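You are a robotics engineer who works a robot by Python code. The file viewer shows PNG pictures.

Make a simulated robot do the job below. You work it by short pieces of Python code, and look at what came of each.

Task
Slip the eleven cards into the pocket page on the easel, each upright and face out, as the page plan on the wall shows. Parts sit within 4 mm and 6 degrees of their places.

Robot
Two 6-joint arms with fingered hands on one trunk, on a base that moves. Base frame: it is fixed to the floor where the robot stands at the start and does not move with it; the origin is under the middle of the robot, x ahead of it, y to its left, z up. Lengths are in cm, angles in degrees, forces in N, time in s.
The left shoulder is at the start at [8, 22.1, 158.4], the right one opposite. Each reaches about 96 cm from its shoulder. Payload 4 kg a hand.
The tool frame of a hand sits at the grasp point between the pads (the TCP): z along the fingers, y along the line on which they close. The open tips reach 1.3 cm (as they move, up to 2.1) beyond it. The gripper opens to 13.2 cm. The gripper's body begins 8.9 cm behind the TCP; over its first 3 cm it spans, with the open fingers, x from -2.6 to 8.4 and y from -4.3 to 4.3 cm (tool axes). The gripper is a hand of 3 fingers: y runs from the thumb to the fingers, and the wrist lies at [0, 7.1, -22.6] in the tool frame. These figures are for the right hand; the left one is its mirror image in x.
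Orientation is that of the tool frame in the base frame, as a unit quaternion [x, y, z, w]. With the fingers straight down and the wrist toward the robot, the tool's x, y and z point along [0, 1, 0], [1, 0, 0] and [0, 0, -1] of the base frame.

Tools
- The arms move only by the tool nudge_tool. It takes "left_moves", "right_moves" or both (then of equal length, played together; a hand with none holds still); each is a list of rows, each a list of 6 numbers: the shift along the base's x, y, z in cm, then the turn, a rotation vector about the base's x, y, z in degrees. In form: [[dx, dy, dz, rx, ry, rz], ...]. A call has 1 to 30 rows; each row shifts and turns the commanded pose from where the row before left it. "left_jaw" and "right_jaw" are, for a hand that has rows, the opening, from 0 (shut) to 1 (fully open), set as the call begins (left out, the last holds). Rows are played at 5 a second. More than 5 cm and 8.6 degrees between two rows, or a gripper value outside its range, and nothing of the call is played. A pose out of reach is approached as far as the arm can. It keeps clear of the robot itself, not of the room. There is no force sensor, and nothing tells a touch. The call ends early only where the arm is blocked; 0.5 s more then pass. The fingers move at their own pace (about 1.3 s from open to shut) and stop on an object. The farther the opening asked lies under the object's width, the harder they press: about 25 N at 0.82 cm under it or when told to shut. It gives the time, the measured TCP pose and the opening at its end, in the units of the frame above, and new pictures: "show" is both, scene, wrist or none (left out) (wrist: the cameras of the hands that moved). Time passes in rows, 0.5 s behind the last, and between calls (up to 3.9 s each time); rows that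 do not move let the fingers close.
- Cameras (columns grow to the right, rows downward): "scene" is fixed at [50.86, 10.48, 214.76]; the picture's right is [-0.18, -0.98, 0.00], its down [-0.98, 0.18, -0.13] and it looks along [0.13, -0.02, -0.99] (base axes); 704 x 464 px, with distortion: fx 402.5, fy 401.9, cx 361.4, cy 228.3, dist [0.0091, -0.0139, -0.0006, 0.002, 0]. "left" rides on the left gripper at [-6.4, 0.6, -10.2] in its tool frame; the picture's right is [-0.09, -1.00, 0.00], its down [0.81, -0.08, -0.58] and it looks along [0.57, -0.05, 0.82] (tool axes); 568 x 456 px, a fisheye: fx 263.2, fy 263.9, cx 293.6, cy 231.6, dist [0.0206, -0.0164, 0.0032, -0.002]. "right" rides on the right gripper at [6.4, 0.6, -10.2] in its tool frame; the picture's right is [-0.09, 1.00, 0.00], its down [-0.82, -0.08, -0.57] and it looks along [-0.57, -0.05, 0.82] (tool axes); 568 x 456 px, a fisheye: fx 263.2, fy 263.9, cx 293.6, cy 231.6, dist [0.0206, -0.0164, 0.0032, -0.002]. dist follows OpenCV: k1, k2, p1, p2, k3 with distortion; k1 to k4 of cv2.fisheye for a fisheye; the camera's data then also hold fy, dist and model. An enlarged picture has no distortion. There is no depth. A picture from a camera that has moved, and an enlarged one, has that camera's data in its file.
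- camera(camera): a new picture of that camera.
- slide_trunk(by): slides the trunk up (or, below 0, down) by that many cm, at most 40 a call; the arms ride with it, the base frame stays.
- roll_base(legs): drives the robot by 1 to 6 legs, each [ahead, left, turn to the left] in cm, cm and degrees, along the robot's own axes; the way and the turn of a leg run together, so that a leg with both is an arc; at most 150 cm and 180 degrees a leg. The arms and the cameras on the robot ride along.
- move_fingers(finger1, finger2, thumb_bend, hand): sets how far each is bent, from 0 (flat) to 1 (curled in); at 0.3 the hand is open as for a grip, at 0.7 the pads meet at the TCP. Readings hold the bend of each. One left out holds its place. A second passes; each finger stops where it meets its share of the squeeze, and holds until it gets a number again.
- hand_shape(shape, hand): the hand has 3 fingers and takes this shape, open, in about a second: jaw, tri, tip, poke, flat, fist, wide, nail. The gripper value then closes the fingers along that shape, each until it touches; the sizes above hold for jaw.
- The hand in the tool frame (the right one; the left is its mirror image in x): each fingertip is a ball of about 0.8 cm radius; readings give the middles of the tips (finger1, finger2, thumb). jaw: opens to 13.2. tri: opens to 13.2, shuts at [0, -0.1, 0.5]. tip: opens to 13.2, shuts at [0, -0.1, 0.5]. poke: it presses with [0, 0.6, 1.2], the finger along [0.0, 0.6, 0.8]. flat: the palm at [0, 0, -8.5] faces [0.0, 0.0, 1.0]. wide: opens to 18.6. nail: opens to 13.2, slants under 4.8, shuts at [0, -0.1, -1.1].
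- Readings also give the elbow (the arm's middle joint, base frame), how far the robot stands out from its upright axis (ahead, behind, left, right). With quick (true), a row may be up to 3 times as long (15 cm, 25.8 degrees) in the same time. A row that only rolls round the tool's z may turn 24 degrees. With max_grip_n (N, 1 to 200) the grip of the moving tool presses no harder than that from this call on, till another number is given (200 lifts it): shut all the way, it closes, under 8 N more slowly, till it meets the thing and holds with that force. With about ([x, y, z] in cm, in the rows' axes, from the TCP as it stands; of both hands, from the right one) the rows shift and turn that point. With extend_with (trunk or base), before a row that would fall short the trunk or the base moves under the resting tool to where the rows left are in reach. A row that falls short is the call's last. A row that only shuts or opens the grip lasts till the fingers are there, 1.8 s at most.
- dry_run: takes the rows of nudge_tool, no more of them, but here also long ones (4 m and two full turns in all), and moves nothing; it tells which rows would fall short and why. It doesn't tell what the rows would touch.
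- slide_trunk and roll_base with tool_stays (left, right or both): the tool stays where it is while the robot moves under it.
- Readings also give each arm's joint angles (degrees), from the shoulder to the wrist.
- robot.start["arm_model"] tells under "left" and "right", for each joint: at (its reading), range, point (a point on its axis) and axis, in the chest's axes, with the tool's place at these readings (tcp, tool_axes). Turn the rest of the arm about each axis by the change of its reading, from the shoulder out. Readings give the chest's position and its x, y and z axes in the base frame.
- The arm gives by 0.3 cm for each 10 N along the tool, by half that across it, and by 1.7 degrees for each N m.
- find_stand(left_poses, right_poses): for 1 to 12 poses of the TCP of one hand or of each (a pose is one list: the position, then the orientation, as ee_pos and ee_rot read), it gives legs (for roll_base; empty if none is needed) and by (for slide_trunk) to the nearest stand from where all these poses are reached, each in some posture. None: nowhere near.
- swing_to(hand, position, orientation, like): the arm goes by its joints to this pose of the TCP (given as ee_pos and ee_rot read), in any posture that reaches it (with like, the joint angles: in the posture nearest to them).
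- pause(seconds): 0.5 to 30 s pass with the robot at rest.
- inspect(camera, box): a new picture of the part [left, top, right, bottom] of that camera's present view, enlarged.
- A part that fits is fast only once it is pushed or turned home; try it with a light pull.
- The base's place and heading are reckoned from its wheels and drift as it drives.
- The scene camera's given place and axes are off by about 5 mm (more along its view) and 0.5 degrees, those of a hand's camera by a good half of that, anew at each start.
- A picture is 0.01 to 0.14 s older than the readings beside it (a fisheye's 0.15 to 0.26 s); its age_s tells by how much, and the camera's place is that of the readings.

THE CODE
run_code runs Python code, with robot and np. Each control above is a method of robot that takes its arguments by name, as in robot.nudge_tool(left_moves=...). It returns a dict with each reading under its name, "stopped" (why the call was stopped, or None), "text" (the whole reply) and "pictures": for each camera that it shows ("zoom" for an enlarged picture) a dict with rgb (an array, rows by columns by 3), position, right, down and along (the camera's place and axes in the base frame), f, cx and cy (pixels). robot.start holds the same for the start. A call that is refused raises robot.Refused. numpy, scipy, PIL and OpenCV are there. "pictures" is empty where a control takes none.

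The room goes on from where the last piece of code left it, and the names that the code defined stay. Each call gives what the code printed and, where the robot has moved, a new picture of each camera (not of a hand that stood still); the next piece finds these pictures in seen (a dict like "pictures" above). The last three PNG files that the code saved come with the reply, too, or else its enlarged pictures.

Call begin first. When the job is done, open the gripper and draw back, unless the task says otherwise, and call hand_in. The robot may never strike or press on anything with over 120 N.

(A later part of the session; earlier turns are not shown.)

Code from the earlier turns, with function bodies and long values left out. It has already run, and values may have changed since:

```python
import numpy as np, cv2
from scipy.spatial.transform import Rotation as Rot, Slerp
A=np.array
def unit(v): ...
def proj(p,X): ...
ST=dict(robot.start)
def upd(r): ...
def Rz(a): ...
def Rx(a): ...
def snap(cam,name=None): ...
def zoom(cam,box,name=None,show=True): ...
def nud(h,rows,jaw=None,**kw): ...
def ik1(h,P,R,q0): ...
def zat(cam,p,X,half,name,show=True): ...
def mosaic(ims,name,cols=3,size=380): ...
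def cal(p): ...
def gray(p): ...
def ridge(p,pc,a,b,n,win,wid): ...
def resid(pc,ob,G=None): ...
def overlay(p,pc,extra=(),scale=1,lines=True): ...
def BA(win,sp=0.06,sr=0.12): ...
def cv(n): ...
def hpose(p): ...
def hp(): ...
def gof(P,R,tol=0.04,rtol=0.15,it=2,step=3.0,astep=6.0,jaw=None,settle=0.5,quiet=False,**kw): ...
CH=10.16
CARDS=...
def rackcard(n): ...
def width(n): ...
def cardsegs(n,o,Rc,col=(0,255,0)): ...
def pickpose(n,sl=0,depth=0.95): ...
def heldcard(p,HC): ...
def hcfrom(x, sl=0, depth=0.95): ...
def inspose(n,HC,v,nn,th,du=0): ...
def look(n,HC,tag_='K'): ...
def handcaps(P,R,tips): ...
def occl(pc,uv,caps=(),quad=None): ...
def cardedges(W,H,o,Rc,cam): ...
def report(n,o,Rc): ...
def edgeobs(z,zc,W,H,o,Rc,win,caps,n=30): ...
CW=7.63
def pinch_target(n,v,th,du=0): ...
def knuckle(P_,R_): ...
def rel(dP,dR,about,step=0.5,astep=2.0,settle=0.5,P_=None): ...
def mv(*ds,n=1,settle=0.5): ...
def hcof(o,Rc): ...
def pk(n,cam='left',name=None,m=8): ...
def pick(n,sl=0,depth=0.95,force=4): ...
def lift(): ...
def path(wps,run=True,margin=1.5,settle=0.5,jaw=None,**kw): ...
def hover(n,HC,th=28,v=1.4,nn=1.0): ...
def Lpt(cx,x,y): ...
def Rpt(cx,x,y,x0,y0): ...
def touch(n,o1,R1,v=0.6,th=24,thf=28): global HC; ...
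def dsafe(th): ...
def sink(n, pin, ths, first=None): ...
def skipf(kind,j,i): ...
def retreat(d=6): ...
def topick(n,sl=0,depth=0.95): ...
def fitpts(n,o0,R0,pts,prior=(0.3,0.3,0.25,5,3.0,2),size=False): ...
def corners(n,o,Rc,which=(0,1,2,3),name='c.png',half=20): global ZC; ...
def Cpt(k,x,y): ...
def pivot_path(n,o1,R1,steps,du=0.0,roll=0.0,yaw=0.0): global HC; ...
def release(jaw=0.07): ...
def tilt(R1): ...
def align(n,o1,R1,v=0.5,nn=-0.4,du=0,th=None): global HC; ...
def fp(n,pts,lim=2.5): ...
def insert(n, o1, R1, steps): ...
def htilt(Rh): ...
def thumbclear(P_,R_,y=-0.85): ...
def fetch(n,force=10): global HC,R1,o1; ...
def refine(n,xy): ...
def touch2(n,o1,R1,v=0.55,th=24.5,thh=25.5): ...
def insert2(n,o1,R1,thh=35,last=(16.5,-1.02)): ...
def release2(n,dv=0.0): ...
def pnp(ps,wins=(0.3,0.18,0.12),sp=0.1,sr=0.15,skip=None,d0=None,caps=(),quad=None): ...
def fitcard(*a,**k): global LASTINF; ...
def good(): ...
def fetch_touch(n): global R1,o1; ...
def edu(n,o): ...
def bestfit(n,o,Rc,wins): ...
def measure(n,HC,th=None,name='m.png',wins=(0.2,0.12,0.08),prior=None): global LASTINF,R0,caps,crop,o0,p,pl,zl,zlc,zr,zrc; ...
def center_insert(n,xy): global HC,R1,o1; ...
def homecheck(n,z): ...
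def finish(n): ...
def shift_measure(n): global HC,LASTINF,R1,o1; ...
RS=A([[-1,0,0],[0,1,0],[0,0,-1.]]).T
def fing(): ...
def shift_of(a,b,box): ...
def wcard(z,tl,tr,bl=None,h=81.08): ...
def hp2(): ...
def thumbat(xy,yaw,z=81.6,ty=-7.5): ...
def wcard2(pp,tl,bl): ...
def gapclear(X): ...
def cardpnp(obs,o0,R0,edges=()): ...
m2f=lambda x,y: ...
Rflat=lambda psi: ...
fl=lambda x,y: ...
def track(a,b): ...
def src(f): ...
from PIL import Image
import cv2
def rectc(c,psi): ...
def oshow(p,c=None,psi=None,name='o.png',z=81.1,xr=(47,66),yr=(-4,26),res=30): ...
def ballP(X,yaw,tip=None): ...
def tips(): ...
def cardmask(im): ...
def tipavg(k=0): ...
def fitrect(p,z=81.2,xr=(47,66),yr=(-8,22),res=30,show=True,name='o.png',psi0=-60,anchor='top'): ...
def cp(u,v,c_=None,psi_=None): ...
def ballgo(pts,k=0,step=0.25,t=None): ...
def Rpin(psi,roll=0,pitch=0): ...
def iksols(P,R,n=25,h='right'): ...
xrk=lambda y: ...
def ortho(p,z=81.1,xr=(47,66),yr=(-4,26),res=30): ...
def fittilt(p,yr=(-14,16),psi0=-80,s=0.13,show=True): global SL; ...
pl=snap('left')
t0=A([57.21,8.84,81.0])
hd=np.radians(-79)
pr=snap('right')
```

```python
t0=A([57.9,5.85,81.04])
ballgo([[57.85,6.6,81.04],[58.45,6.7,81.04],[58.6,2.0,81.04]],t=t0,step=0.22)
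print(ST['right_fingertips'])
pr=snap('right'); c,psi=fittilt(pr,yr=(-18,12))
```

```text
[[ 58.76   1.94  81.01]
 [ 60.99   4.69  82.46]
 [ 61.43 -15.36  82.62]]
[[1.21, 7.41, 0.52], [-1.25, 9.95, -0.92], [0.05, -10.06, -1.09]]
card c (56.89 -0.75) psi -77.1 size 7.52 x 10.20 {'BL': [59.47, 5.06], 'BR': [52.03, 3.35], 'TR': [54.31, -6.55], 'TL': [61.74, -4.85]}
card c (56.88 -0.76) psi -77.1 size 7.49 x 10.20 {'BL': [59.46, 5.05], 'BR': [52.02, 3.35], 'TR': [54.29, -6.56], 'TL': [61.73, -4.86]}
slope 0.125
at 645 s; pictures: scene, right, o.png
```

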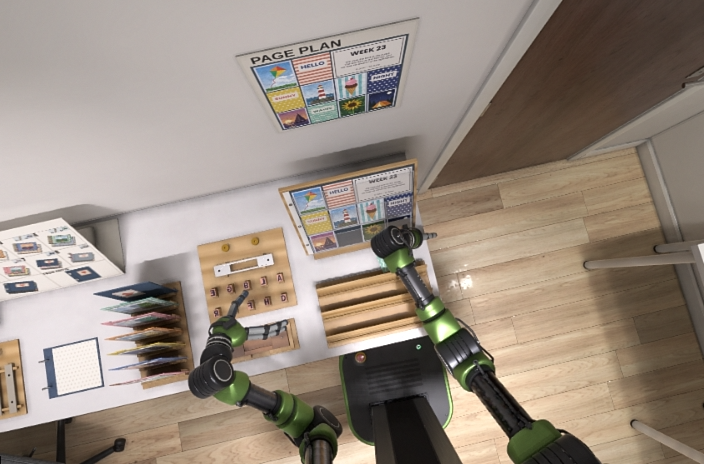

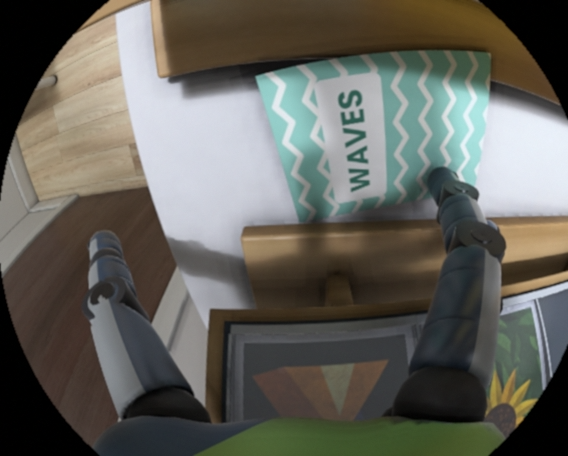

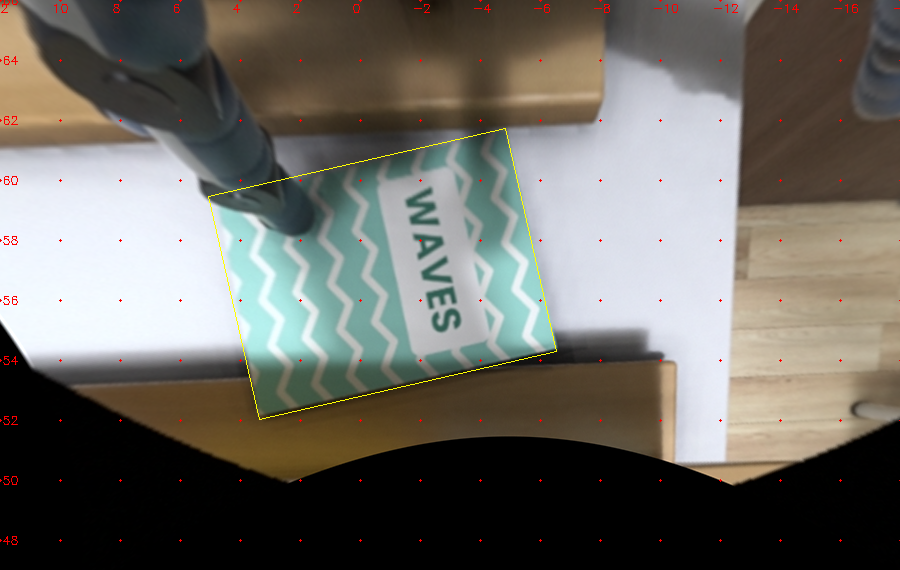

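```python
t0=A([58.7,1.97,81.03])
ballgo([[58.7,1.97,81.8],[57.45,6.2,81.8],[57.45,6.2,81.25]],t=t0,step=0.4)
ims=[];z=81.25
for k in range(5):
    p=zoom('right',[420,155,470,205],'t',show=False); ims.append(p['rgb'])
    print(round(z,2),np.round(tips()[0],2),ST['right_fingertips'][0],ST['right_bend'])
    if k<4: nud('right',[[0,0,-0.1,0,0,0]]); upd(robot.pause(seconds=0.5)); z-=0.1
g=[cv2.cvtColor(i,cv2.COLOR_RGB2GRAY).astype(np.float32) for i in ims]
T=g[0][200:420,150:430]
for x in g:
    m=cv2.matchTemplate(x,T,cv2.TM_CCOEFF_NORMED); print(np.unravel_index(m.argmax(),m.shape),round(float(m.max()),3))
mosaic(ims,'m',cols=3,size=380);
```

```text
[[ 57.6    6.07  81.11]
 [ 59.74   8.83  82.66]
 [ 60.19 -11.21  82.89]]
81.25 [57.6   6.07 81.11] [1.12, 7.39, 0.64] [0.3, 0.05, 0.07]
81.15 [57.58  6.05 80.96] [1.12, 7.39, 0.64] [0.3, 0.05, 0.07]
81.05 [57.56  6.09 80.93] [1.12, 7.39, 0.64] [0.3, 0.05, 0.07]
80.95 [57.54  6.07 80.82] [1.12, 7.39, 0.64] [0.3, 0.05, 0.07]
80.85 [57.57  6.09 80.74] [1.12, 7.39, 0.64] [0.3, 0.05, 0.07]
(np.int64(200), np.int64(150)) 1.0
(np.int64(200), np.int64(150)) 1.0
(np.int64(200), np.int64(150)) 0.999
(np.int64(200), np.int64(150)) 0.998
(np.int64(200), np.int64(150)) 0.997
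Traceback (most recent call last):
  File "code134", line 12, in <module>
    mosaic(ims,'m',cols=3,size=380);
    ~~~~~~^^^^^^^^^^^^^^^^^^^^^^^^^
  File "code23", line 9, in mosaic
    Image.fromarray(M).save(name)
    ~~~~~~~~~~~~~~~~~~~~~~~^^^^^^
ValueError: unknown file extension:
at 653 s; pictures: scene, right, 1330_zoom.png, 1334_zoom.png, 1338_zoom.png
```

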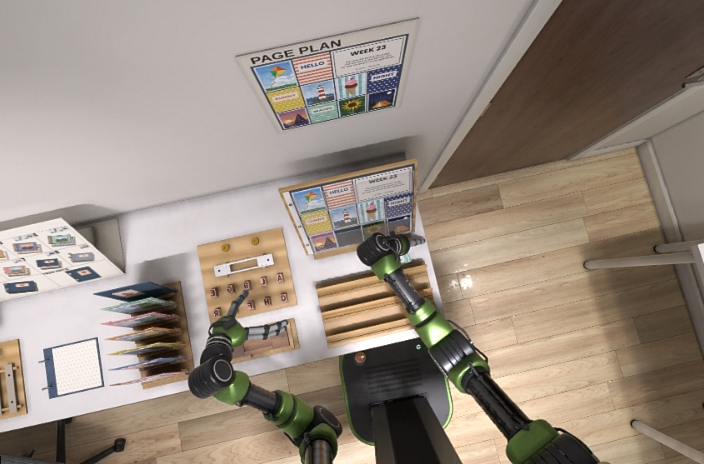

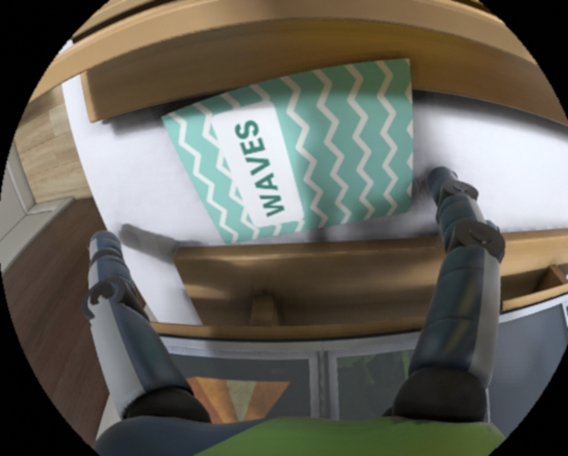

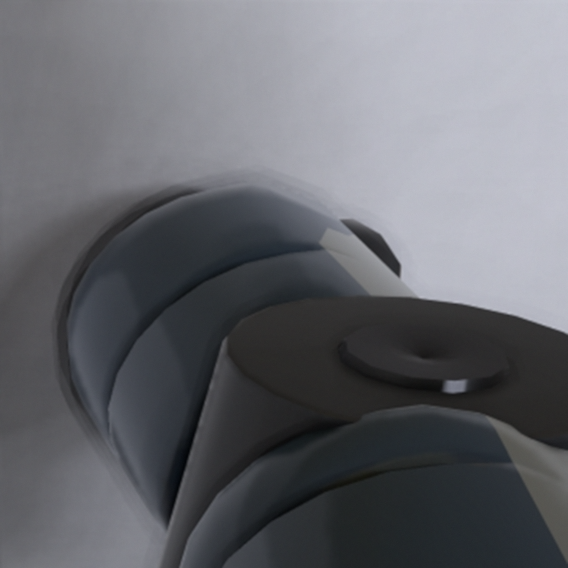

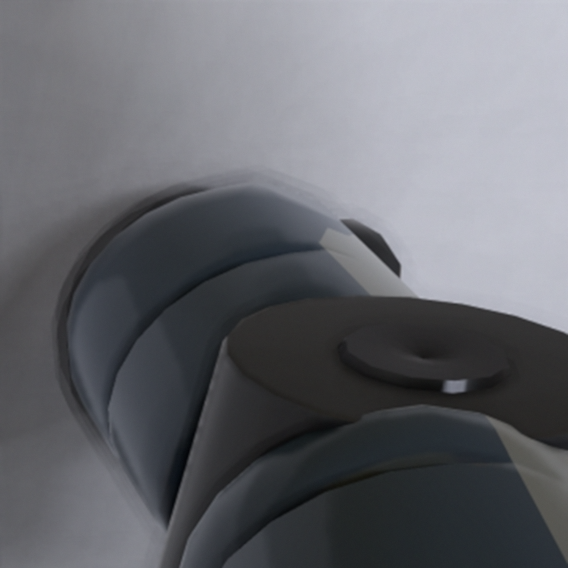

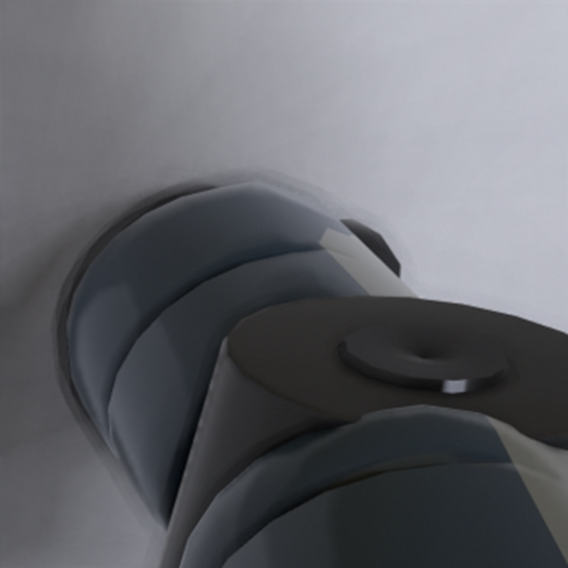

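```python
for k in range(4):
    nud('right',[[0,0,-0.1,0,0,0]]); upd(robot.pause(seconds=0.5)); z-=0.1
    p=zoom('right',[420,155,470,205],'t',show=False); ims.append(p['rgb'])
    x=cv2.cvtColor(p['rgb'],cv2.COLOR_RGB2GRAY).astype(np.float32)
    m=cv2.matchTemplate(x,T,cv2.TM_CCOEFF_NORMED); ij=np.unravel_index(m.argmax(),m.shape)
    print(round(z,2),np.round(tips()[0],2),ST['right_fingertips'][0],ij,round(float(m.max()),3))
    if abs(ij[0]-200)+abs(ij[1]-150)>=2: break
mosaic(ims[-3:],'m.png',cols=3,size=380)
pl=snap('left'); zat('left',cal(pl),tips()[0],14,'z2');
```

```text
80.75 [57.55  6.   80.7 ] [1.2, 7.38, 0.51] (np.int64(204), np.int64(170)) 0.97
at 654 s; pictures: scene, m.png, z2.png
```

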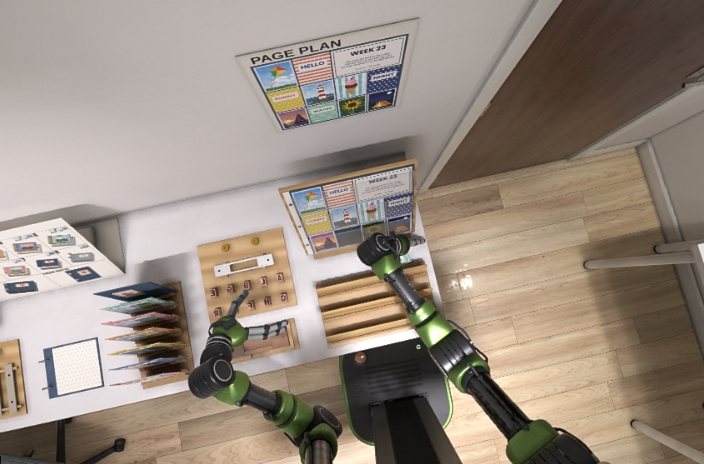

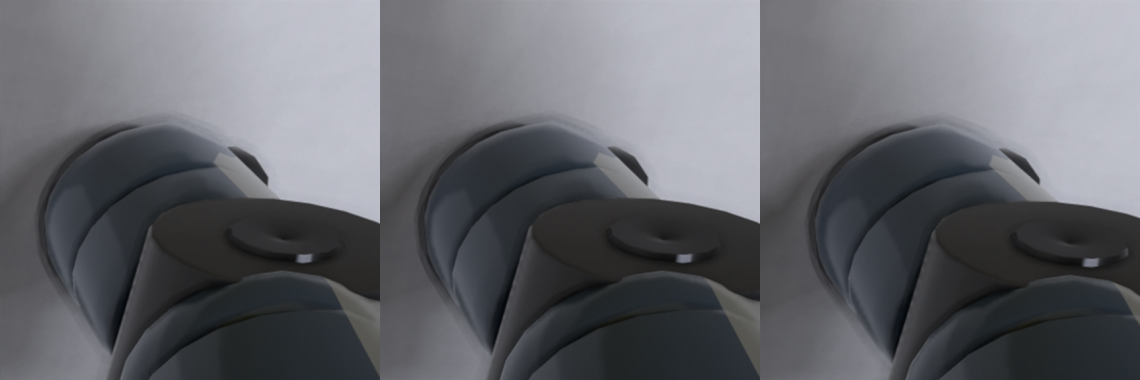

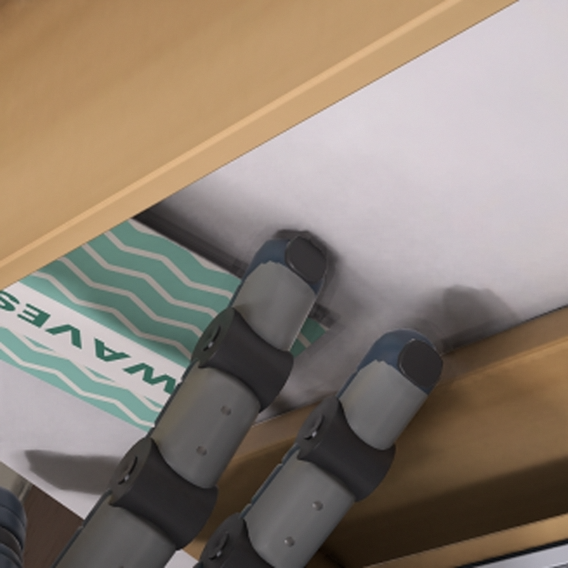

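```python
nud('right',[[0,0,0.13,0,0,0]]+[[0.012,-0.22,0,0,0,0]]*21); upd(robot.pause(seconds=0.5))
print(np.round(tips(),2),ST['right_fingertips'])
pr=snap('right'); c,psi=fittilt(pr,yr=(-18,12))
```

```text
[[ 57.61   1.48  80.88]
 [ 59.82   4.26  82.3 ]
 [ 60.28 -15.79  82.54]] [[1.2, 7.38, 0.51], [-1.25, 9.95, -0.92], [0.05, -10.06, -1.09]]
card c (56.36 -4.22) psi -84.6 size 7.44 x 10.17 {'BL': [59.68, 1.19], 'BR': [52.09, 0.48], 'TR': [53.04, -9.64], 'TL': [60.64, -8.92]}
card c (56.40 -4.22) psi -84.6 size 7.52 x 10.17 {'BL': [59.73, 1.2], 'BR': [52.13, 0.48], 'TR': [53.08, -9.64], 'TL': [60.68, -8.92]}
slope 0.148
at 660 s; pictures: scene, right, o.png
```

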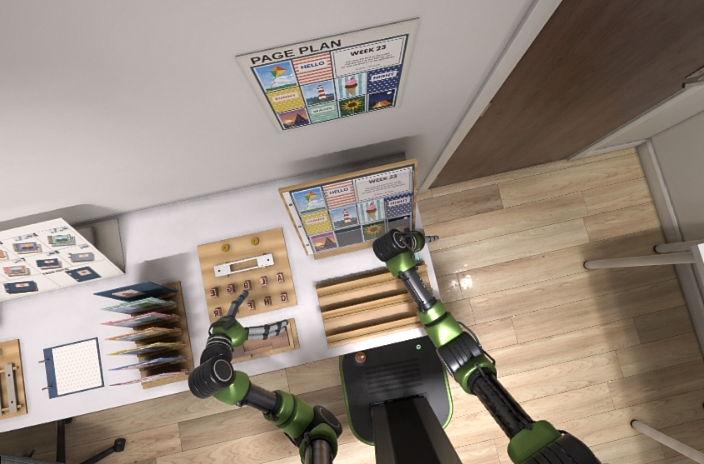

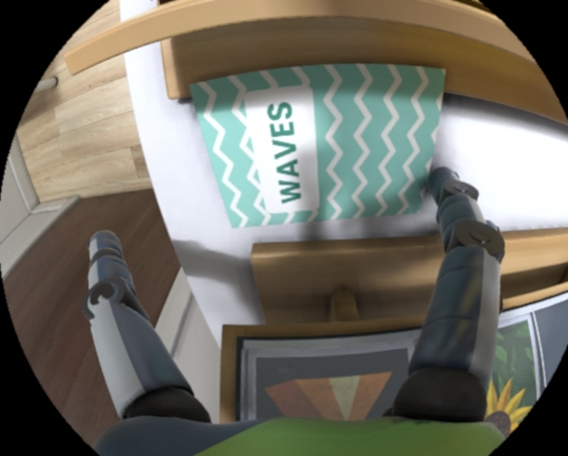

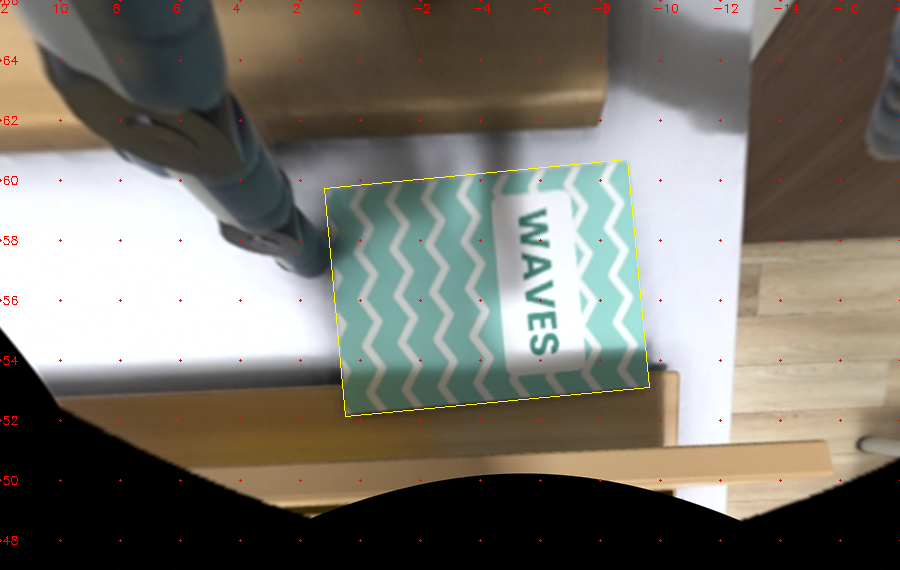

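```python
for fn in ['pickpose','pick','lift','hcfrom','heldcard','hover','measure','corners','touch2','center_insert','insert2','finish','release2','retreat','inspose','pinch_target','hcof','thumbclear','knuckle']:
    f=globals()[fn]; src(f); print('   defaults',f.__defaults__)
HCs=hcfrom(A([0,0.1,0.1,4.2,0,0.])); print(HCs)
print(CARDS)
```

```text
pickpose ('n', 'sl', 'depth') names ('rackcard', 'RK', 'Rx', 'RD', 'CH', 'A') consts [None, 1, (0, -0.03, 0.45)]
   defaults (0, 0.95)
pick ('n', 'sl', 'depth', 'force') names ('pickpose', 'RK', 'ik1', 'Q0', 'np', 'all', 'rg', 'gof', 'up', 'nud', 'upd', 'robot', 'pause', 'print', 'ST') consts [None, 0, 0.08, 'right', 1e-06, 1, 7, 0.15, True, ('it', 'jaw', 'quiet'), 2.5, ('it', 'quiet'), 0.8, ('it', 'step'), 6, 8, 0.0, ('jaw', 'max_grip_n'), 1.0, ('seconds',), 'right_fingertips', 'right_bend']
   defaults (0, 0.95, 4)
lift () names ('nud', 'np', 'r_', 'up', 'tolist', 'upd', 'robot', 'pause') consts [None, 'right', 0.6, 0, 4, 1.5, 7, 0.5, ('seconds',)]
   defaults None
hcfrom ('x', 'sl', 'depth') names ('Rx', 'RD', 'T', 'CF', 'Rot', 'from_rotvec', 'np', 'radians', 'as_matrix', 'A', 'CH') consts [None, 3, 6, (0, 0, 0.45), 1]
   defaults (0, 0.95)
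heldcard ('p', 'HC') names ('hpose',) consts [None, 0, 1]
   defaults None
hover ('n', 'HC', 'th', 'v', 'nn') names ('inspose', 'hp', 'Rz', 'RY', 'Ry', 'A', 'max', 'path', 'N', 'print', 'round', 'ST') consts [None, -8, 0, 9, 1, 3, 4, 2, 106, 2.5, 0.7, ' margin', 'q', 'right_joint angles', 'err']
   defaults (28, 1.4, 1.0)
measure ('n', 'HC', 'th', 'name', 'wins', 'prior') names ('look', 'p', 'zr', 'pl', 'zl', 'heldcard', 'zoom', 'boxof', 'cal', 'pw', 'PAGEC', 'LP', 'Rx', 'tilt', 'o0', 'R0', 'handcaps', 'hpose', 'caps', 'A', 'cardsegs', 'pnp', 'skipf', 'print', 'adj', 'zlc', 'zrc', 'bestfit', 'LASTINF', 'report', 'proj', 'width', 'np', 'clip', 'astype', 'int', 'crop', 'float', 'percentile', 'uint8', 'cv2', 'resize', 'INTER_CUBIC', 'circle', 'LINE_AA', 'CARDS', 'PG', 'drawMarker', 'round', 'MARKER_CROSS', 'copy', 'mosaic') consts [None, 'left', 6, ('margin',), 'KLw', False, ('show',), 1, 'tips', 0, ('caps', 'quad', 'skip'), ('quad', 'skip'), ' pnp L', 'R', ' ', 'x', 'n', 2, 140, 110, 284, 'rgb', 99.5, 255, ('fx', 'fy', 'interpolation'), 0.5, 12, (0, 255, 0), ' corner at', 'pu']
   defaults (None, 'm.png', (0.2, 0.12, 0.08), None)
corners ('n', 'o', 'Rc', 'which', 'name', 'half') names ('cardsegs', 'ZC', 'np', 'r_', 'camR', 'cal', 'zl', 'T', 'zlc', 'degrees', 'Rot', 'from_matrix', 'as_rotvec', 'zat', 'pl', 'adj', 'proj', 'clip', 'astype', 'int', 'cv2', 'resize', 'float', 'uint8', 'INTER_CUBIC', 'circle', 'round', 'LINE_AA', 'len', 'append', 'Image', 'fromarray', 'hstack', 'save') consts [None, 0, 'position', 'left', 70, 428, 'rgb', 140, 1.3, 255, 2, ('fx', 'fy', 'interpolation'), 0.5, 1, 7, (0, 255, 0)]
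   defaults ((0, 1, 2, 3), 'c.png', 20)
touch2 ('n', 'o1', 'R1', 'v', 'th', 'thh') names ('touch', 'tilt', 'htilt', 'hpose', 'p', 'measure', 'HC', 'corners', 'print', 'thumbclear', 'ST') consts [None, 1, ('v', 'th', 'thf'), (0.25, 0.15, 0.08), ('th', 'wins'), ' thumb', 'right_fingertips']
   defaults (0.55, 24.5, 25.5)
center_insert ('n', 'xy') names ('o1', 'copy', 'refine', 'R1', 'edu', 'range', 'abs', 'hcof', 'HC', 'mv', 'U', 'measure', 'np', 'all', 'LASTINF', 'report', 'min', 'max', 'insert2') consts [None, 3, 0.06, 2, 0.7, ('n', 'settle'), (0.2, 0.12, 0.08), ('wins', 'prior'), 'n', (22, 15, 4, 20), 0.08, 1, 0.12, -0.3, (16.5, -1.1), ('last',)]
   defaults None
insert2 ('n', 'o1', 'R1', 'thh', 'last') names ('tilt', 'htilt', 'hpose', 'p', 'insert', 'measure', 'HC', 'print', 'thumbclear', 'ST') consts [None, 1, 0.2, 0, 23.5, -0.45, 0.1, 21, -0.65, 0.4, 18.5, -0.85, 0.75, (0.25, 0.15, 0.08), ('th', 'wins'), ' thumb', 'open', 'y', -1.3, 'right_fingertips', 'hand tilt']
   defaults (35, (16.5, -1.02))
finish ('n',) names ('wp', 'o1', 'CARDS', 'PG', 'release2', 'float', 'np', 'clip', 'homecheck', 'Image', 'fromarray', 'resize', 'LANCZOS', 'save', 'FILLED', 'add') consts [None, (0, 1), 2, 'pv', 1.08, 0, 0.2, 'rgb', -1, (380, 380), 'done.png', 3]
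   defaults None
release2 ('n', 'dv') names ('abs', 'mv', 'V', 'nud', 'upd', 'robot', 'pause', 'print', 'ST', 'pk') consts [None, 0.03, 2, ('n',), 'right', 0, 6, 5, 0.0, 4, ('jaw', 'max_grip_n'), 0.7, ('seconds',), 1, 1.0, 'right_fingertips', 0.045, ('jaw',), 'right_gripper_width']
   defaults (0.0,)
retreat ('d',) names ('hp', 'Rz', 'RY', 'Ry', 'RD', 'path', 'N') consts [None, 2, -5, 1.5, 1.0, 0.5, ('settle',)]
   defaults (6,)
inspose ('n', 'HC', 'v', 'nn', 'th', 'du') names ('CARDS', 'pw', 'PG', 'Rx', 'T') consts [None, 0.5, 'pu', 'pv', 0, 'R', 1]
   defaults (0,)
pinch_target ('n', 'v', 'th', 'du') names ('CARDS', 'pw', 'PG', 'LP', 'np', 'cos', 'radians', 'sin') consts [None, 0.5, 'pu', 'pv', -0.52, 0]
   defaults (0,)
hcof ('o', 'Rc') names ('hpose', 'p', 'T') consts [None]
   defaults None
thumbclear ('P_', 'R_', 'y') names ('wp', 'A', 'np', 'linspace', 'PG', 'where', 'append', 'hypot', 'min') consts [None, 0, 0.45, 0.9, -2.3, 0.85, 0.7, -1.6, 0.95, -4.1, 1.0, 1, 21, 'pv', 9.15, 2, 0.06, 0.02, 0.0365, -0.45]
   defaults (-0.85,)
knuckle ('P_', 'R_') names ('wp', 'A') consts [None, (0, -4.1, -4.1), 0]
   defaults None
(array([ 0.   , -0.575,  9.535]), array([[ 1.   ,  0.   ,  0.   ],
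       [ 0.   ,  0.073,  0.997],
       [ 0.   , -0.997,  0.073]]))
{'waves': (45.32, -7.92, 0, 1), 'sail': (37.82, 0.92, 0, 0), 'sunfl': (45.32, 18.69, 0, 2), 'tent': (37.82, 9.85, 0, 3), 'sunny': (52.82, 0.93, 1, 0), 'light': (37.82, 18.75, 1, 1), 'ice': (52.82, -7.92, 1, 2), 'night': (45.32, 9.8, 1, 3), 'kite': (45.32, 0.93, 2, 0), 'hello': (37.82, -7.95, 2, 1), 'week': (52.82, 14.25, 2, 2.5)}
at 660 s; pictures: none, as the robot has not moved
```

```python
nud('right',[[-0.05,0.25,0,0,0,0]]*2+[[-0.2,0,0,0,0,0]]*2+[[0.01,-0.22,0,0,0,0]]*18); upd(robot.pause(seconds=0.5))
print(np.round(tips(),2),ST['right_fingertips'])
pr=snap('right'); c,psi=fittilt(pr,yr=(-20,10),s=0.15)
oshow(pr,name='o2.png',z=80.0,yr=(-20,0),xr=(48,66),res=40);
```

```text
[[ 57.42  -2.    80.86]
 [ 59.64   0.78  82.29]
 [ 60.07 -19.27  82.48]] [[1.2, 7.38, 0.51], [-1.25, 9.95, -0.92], [0.05, -10.06, -1.09]]
card c (56.70 -7.55) psi -87.7 size 7.55 x 10.19 {'BL': [60.31, -2.32], 'BR': [52.69, -2.63], 'TR': [53.1, -12.78], 'TL': [60.72, -12.47]}
card c (56.70 -7.55) psi -87.7 size 7.55 x 10.19 {'BL': [60.31, -2.32], 'BR': [52.69, -2.63], 'TR': [53.1, -12.78], 'TL': [60.72, -12.47]}
slope 0.15
at 665 s; pictures: scene, right, o.png, o2.png
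```

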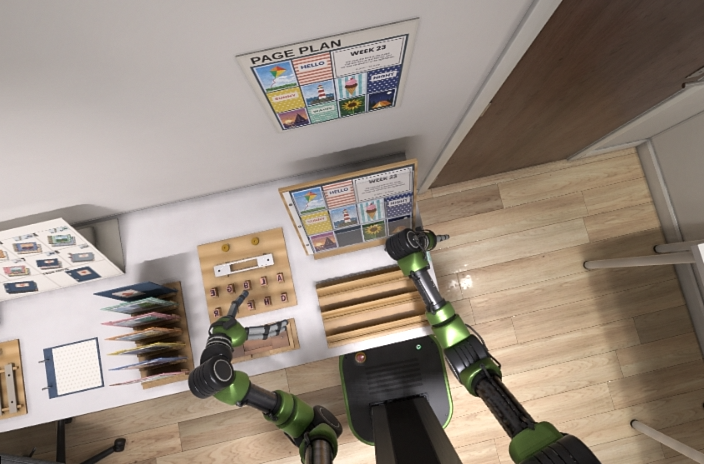

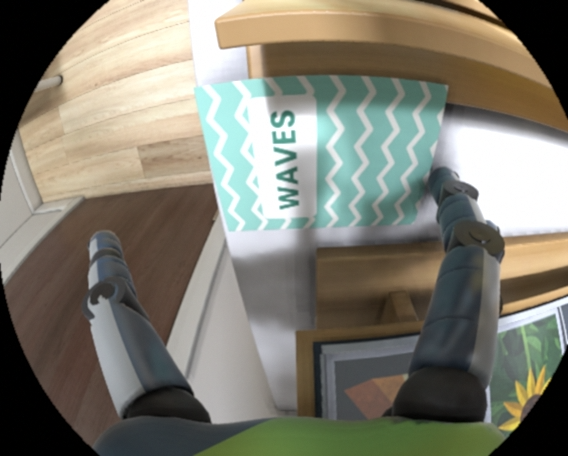

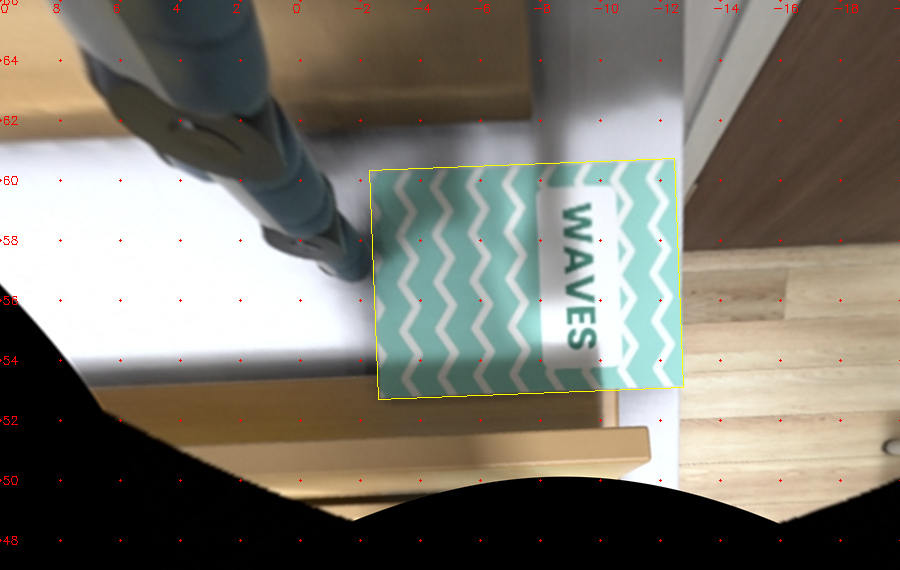

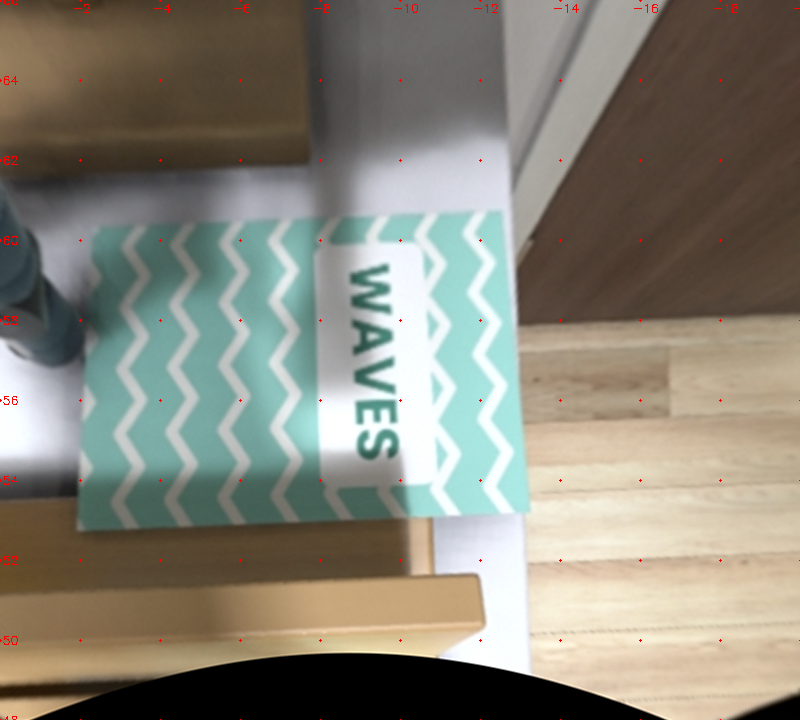

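```python
nud('right',[[0.0,-0.18,0,0,0,0]]*14); upd(robot.pause(seconds=0.5))
nud('right',[[0,0.25,0,0,0,0]]*3+[[0,0.1,0.5,0,0,0]]*3); upd(robot.pause(seconds=0.5))
print(np.round(tips(),2),ST['right_fingertips'])
pr=snap('right'); c,psi=fittilt(pr,yr=(-20,10),s=0.15)
oshow(pr,name='o2.png',z=80.0,yr=(-20,0),xr=(48,66),res=40);
```

```text
[[ 57.44  -3.58  82.39]
 [ 59.66  -0.8   83.82]
 [ 60.11 -20.85  84.03]] [[1.2, 7.38, 0.51], [-1.25, 9.95, -0.92], [0.05, -10.06, -1.09]]
card c (57.08 -10.28) psi -87.6 size 7.62 x 10.30 {'BL': [60.68, -5.05], 'BR': [53.06, -5.37], 'TR': [53.48, -15.52], 'TL': [61.11, -15.2]}
card c (57.07 -10.27) psi -87.6 size 7.59 x 10.29 {'BL': [60.66, -5.03], 'BR': [53.04, -5.35], 'TR': [53.47, -15.5], 'TL': [61.09, -15.18]}
slope 0.145
at 671 s; pictures: scene, right, o.png, o2.png
```

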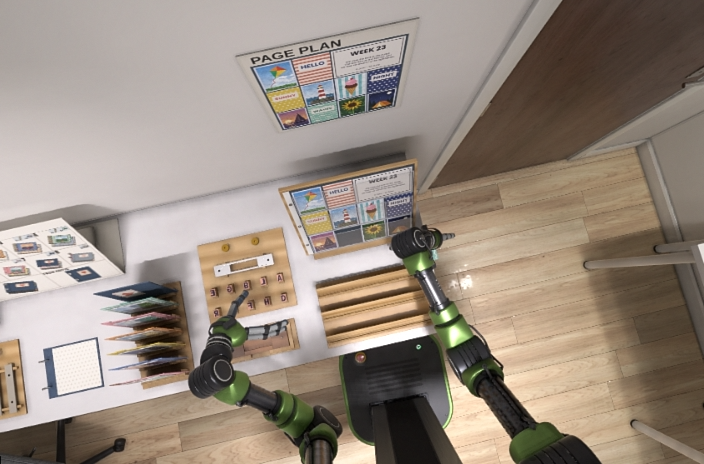

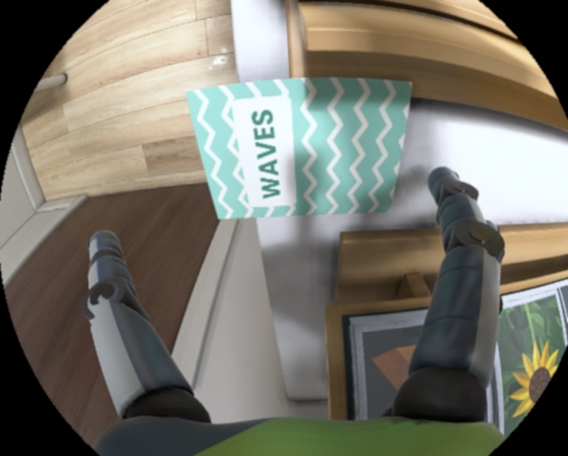

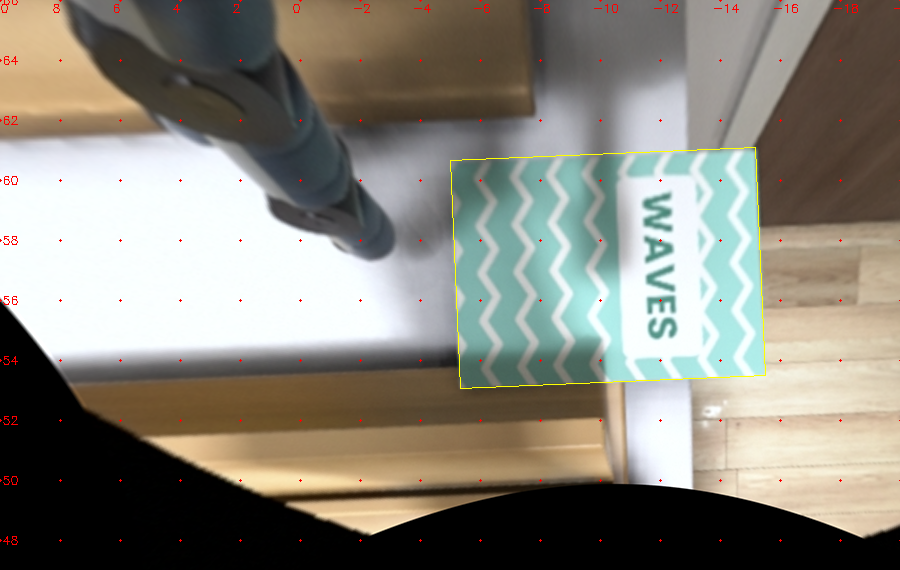

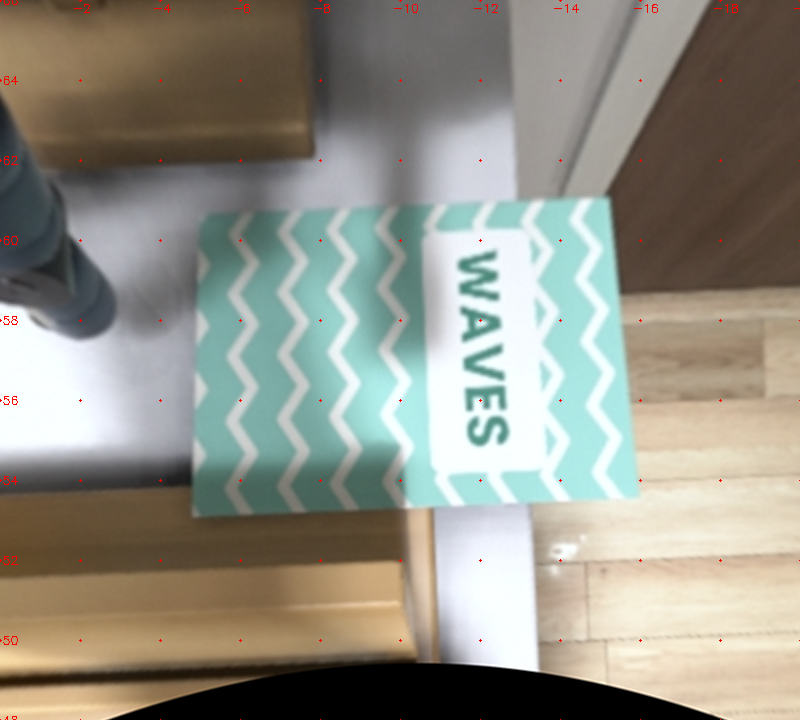

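```python
CTOP=A([57.2,-15.3,80.57]); PSI=-87.6
Vc=A([np.cos(np.radians(PSI)),np.sin(np.radians(PSI)),0]); Nc=unit(A([0.147,0.006,1.0])); Nc=unit(Nc-Vc*(Nc@Vc))
RP=np.c_[np.cross(Nc,-Vc),Nc,-Vc]; print(np.round(RP,3))
PP=CTOP-Vc*0.45   # TCP when ball centres are 0.9 inside
print(PP)
P0,R0_=hp2(); q=A(ST['right_joint angles']); print(P0,q)
for dz in (8,12,15,18):
    out=[]
    for d in ([0,0,0],Vc*4,Vc*8,[0,0,3],Vc*10+[0,0,5]):
        qq,ok=ik1('right',PP+A(d)+[0,0,dz],RP,A([21,26,0,53,46,-100,-113.])); out.append((ok,np.round(qq[[1,3,5]]).tolist()))
    print(dz,out)
PL=A(ST['left_ee_pos']); RL=Rot.from_quat(ST['left_ee_rot']).as_matrix(); ql=A(ST['left_joint angles']); print(ql)
for dz in (0,8,12,15): print(dz,ik1('left',PL+[0,0,dz],RL,ql))
print(np.round(PL+A(ST['left_fingertips'])@RL.T,1))
```

```text
[[-0.988  0.145 -0.042]
 [-0.041  0.006  0.999]
 [ 0.146  0.989 -0.   ]]
[ 57.181 -14.85   80.57 ]
[ 59.283 -10.826  82.919] [ -16.5   19.6    0.    76.9  -40.3 -102.2  -85.3]
8 [(np.True_, [28.0, 47.0, -102.0]), (np.True_, [32.0, 39.0, -102.0]), (np.True_, [40.0, 25.0, -100.0]), (np.True_, [25.0, 56.0, -107.0]), (np.True_, [36.0, 43.0, -111.0])]
12 [(np.True_, [25.0, 59.0, -109.0]), (np.True_, [29.0, 53.0, -110.0]), (np.True_, [33.0, 45.0, -110.0]), (np.True_, [24.0, 65.0, -113.0]), (np.True_, [33.0, 54.0, -117.0])]
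15 [(np.True_, [24.0, 65.0, -113.0]), (np.True_, [27.0, 60.0, -114.0]), (np.True_, [32.0, 53.0, -114.0]), (np.True_, [24.0, 71.0, -116.0]), (np.True_, [32.0, 60.0, -121.0])]
18 [(np.True_, [24.0, 71.0, -116.0]), (np.True_, [27.0, 66.0, -118.0]), (np.True_, [31.0, 60.0, -119.0]), (np.True_, [24.0, 76.0, -120.0]), (np.True_, [32.0, 65.0, -125.0])]
[  40.1    1.5    0.   128.9   28.2  -94.8 -143.6]
0 (array([  40.211,    1.689,    0.   ,  128.295,   28.182,  -94.663, -143.755]), np.True_)
8 (array([  40.205,   10.865,    0.   ,  134.06 ,   29.618, -107.76 , -136.406]), np.True_)
12 (array([  40.203,   16.602,    0.   ,  135.795,   31.066, -114.211, -132.364]), np.True_)
15 (array([  40.201,   21.318,    0.   ,  136.555,   32.506, -118.866, -129.14 ]), np.True_)
[[ 42.   33.8 103.9]
 [ 43.5  32.8 105.5]
 [ 53.   43.4 100.8]]
at 671 s; pictures: none, as the robot has not moved
```

```python
Rh=Rx(40)@Rz(2.4)@RS
wps=[(A([58.8,-10.8,85.5]),Rz(5)@RS,1.0),(A([57.5,-24,85.5]),Rz(2.4)@RS,2.0),(A([57.5,-24,86.0]),Rh,2.0)]
print(path(wps,run=False))
q=A(ST['right_joint angles'])
for a in (0,20,40,60,75,90):
    print(a,[ (lambda r:(bool(r[1]),np.round(r[0]).tolist()))(ik1('right',A([57.5,-24,z_]),Rx(a)@Rz(2.4)@RS,A([0,25,0,60,0,-100,-100.]))) for z_ in (86,94,90)])
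```

```text
9.359618811016702
0 [(True, [-2.0, 15.0, 0.0, 89.0, -41.0, -100.0, -100.0]), (True, [-2.0, 18.0, 0.0, 99.0, -43.0, -109.0, -108.0]), (True, [-2.0, 16.0, 0.0, 94.0, -42.0, -105.0, -104.0])]
20 [(True, [8.0, 16.0, 0.0, 89.0, -20.0, -100.0, -105.0]), (True, [8.0, 19.0, 0.0, 99.0, -21.0, -111.0, -109.0]), (True, [8.0, 17.0, 0.0, 94.0, -20.0, -106.0, -107.0])]
40 [(True, [17.0, 18.0, 0.0, 83.0, 0.0, -99.0, -109.0]), (True, [17.0, 20.0, 0.0, 93.0, 0.0, -112.0, -109.0]), (True, [17.0, 19.0, 0.0, 88.0, 0.0, -106.0, -109.0])]
60 [(True, [25.0, 22.0, 0.0, 69.0, 19.0, -98.0, -115.0]), (True, [25.0, 23.0, 0.0, 82.0, 20.0, -111.0, -110.0]), (True, [25.0, 22.0, 0.0, 76.0, 19.0, -105.0, -112.0])]
75 [(True, [29.0, 28.0, 0.0, 53.0, 31.0, -96.0, -121.0]), (True, [29.0, 25.0, 0.0, 70.0, 33.0, -109.0, -113.0]), (True, [29.0, 26.0, 0.0, 62.0, 32.0, -103.0, -117.0])]
90 [(True, [31.0, 44.0, 0.0, 12.0, 42.0, -87.0, -136.0]), (True, [31.0, 29.0, 0.0, 54.0, 45.0, -107.0, -118.0]), (True, [31.0, 32.0, 0.0, 42.0, 43.0, -101.0, -124.0])]
at 671 s; pictures: none, as the robot has not moved
```

```python
path(wps[:2])
nud('right',[[0]*6]*6,jaw=0.16)
path([(A([57.5,-24,83.5]),Rh,2.0)])
r=upd(robot.slide_trunk(by=-8,tool_stays='both')); print(r['stopped'])
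print(hp2(),ST['right_joint angles'],ST['left_joint angles'],ST['left_ee_pos'],ST['chest position'],ST['right_gripper_width'],ST['right_fingertips'])
```

```text
None
(array([ 57.549, -23.97 ,  83.614]), array([[-0.999, -0.037, -0.001],
       [-0.029,  0.767,  0.641],
       [-0.023,  0.64 , -0.768]])) [17.4, 19.5, 0.0, 90.9, 0.3, -109.0, -109.0] [40.1, 11.0, 0.0, 134.8, 29.7, -108.3, -136.0] [47.86, 38.44, 103.08] [2.28, 3.93, 131.37] 2.16 [[1.24, 1.73, 0.55], [-1.16, 1.96, 0.54], [0.07, -1.96, 0.4]]
at 683 s; pictures: scene, right
```

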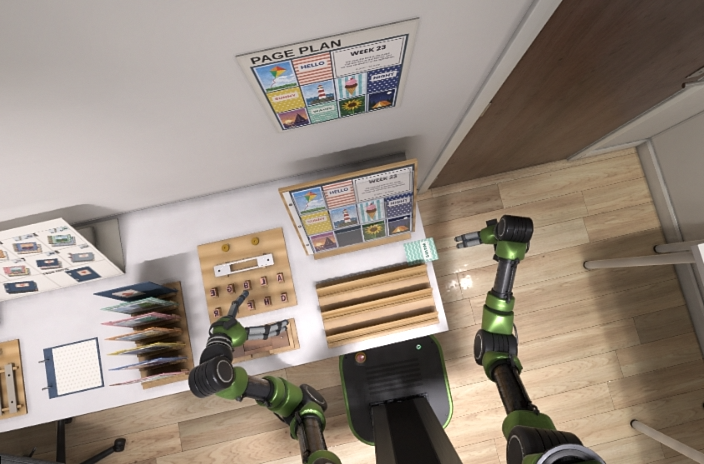

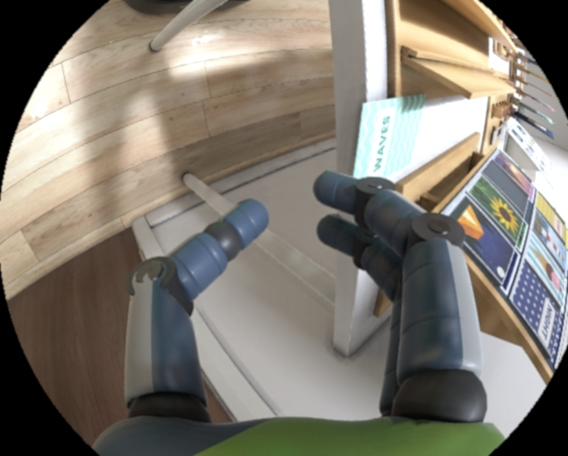

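```python
print(path([(PP+Vc*6.5+[0,0,0.5],RP,1.5),(PP+Vc*4,RP,0.8)],run=False))
path([(PP+Vc*6.5+[0,0,0.5],RP,1.5),(PP+Vc*4,RP,0.8)])
gof(PP+Vc*4,RP)
pr=snap('right')
Uc=np.cross(Vc,Nc)
def cpts(top=None):
    top=CTOP if top is None else top
    return A([top+Uc*a*CW/2-Vc*b*CH for a,b in ((-1,0),(1,0),(1,1),(-1,1),(0,0))])
def showc(name='z1.png',half=70,X=None,pts=None):
    z_=zat('right',cal(pr),CTOP if X is None else X,half,'t',show=False); im=np.ascontiguousarray(z_['rgb'])
    im=cv2.resize(im,None,fx=1.5,fy=1.5,interpolation=cv2.INTER_CUBIC)
    for u,v in proj(cal(z_),cpts() if pts is None else pts): cv2.circle(im,(int((u+0.5)*1.5),int((v+0.5)*1.5)),5,(255,0,0),1,cv2.LINE_AA)
    Image.fromarray(im).save(name); return z_
zr_=showc()
print(np.round(proj(cal(zr_),cpts()),1))
```

```text
6.075480986967548
at [ 57.366 -18.839  80.672] err [0.017 0.007 0.102] [-0.158  0.044 -0.019] q [25.2, 31.2, 0.0, 42.4, 40.7, -103.8, -114.7] w 2.16
[[308.8 500.4]
 [254.1  31.1]
 [274.8 -68.4]
 [308.  264.1]
 [285.5 300.3]]
at 690 s; pictures: scene, right, z1.png
```

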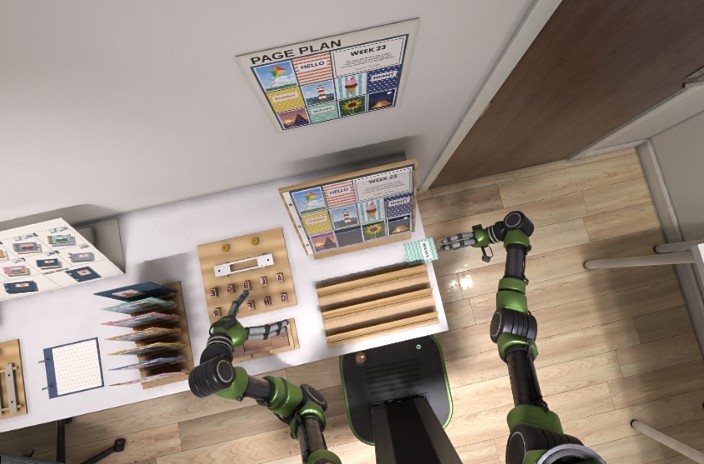

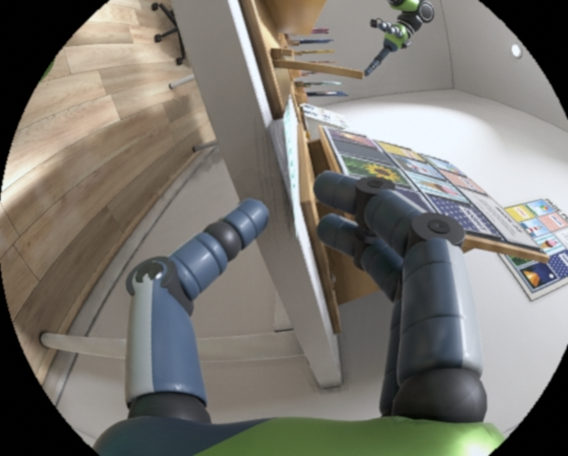

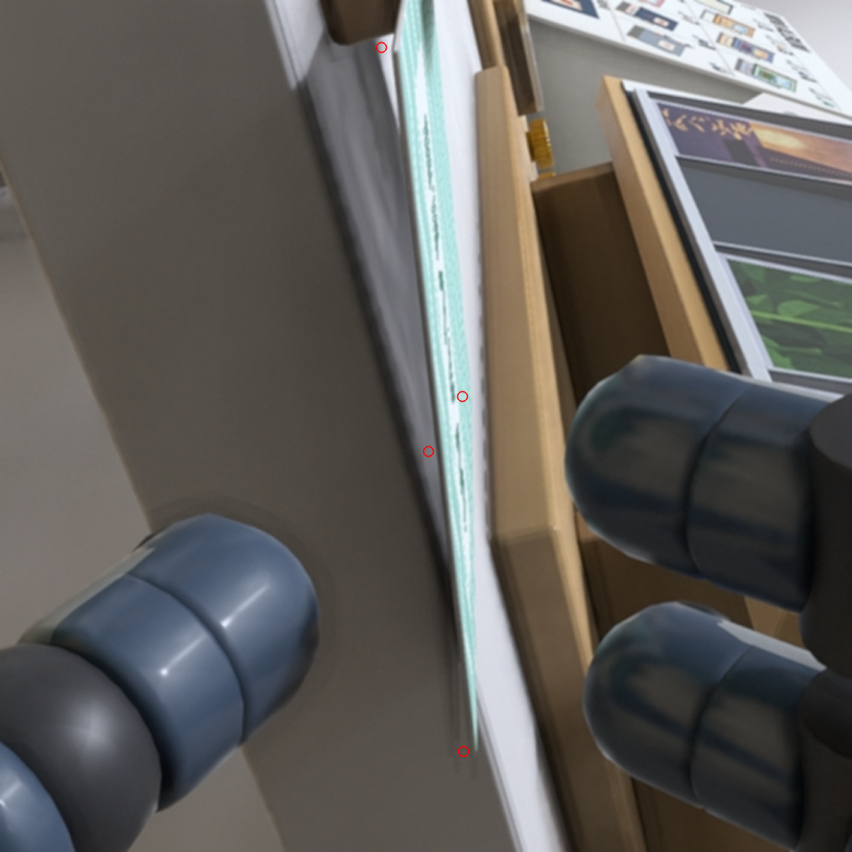

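```python
nud('right',[list(-Vc*0.4+A([0,0,-0.008]))+[0,0,0]]*10); upd(robot.pause(seconds=0.5))
print(hp2()[0],PP)
pr=snap('right'); CT2=CTOP+Nc*0.12
zr_=showc(pts=cpts(CT2),half=90)
ps=snap('scene'); zs=zat('scene',ps,CTOP,30,'z2')
```

```text
[ 57.082 -14.8    80.658] [ 57.181 -14.85   80.57 ]
at 693 s; pictures: scene, right, z1.png, z2.png
```

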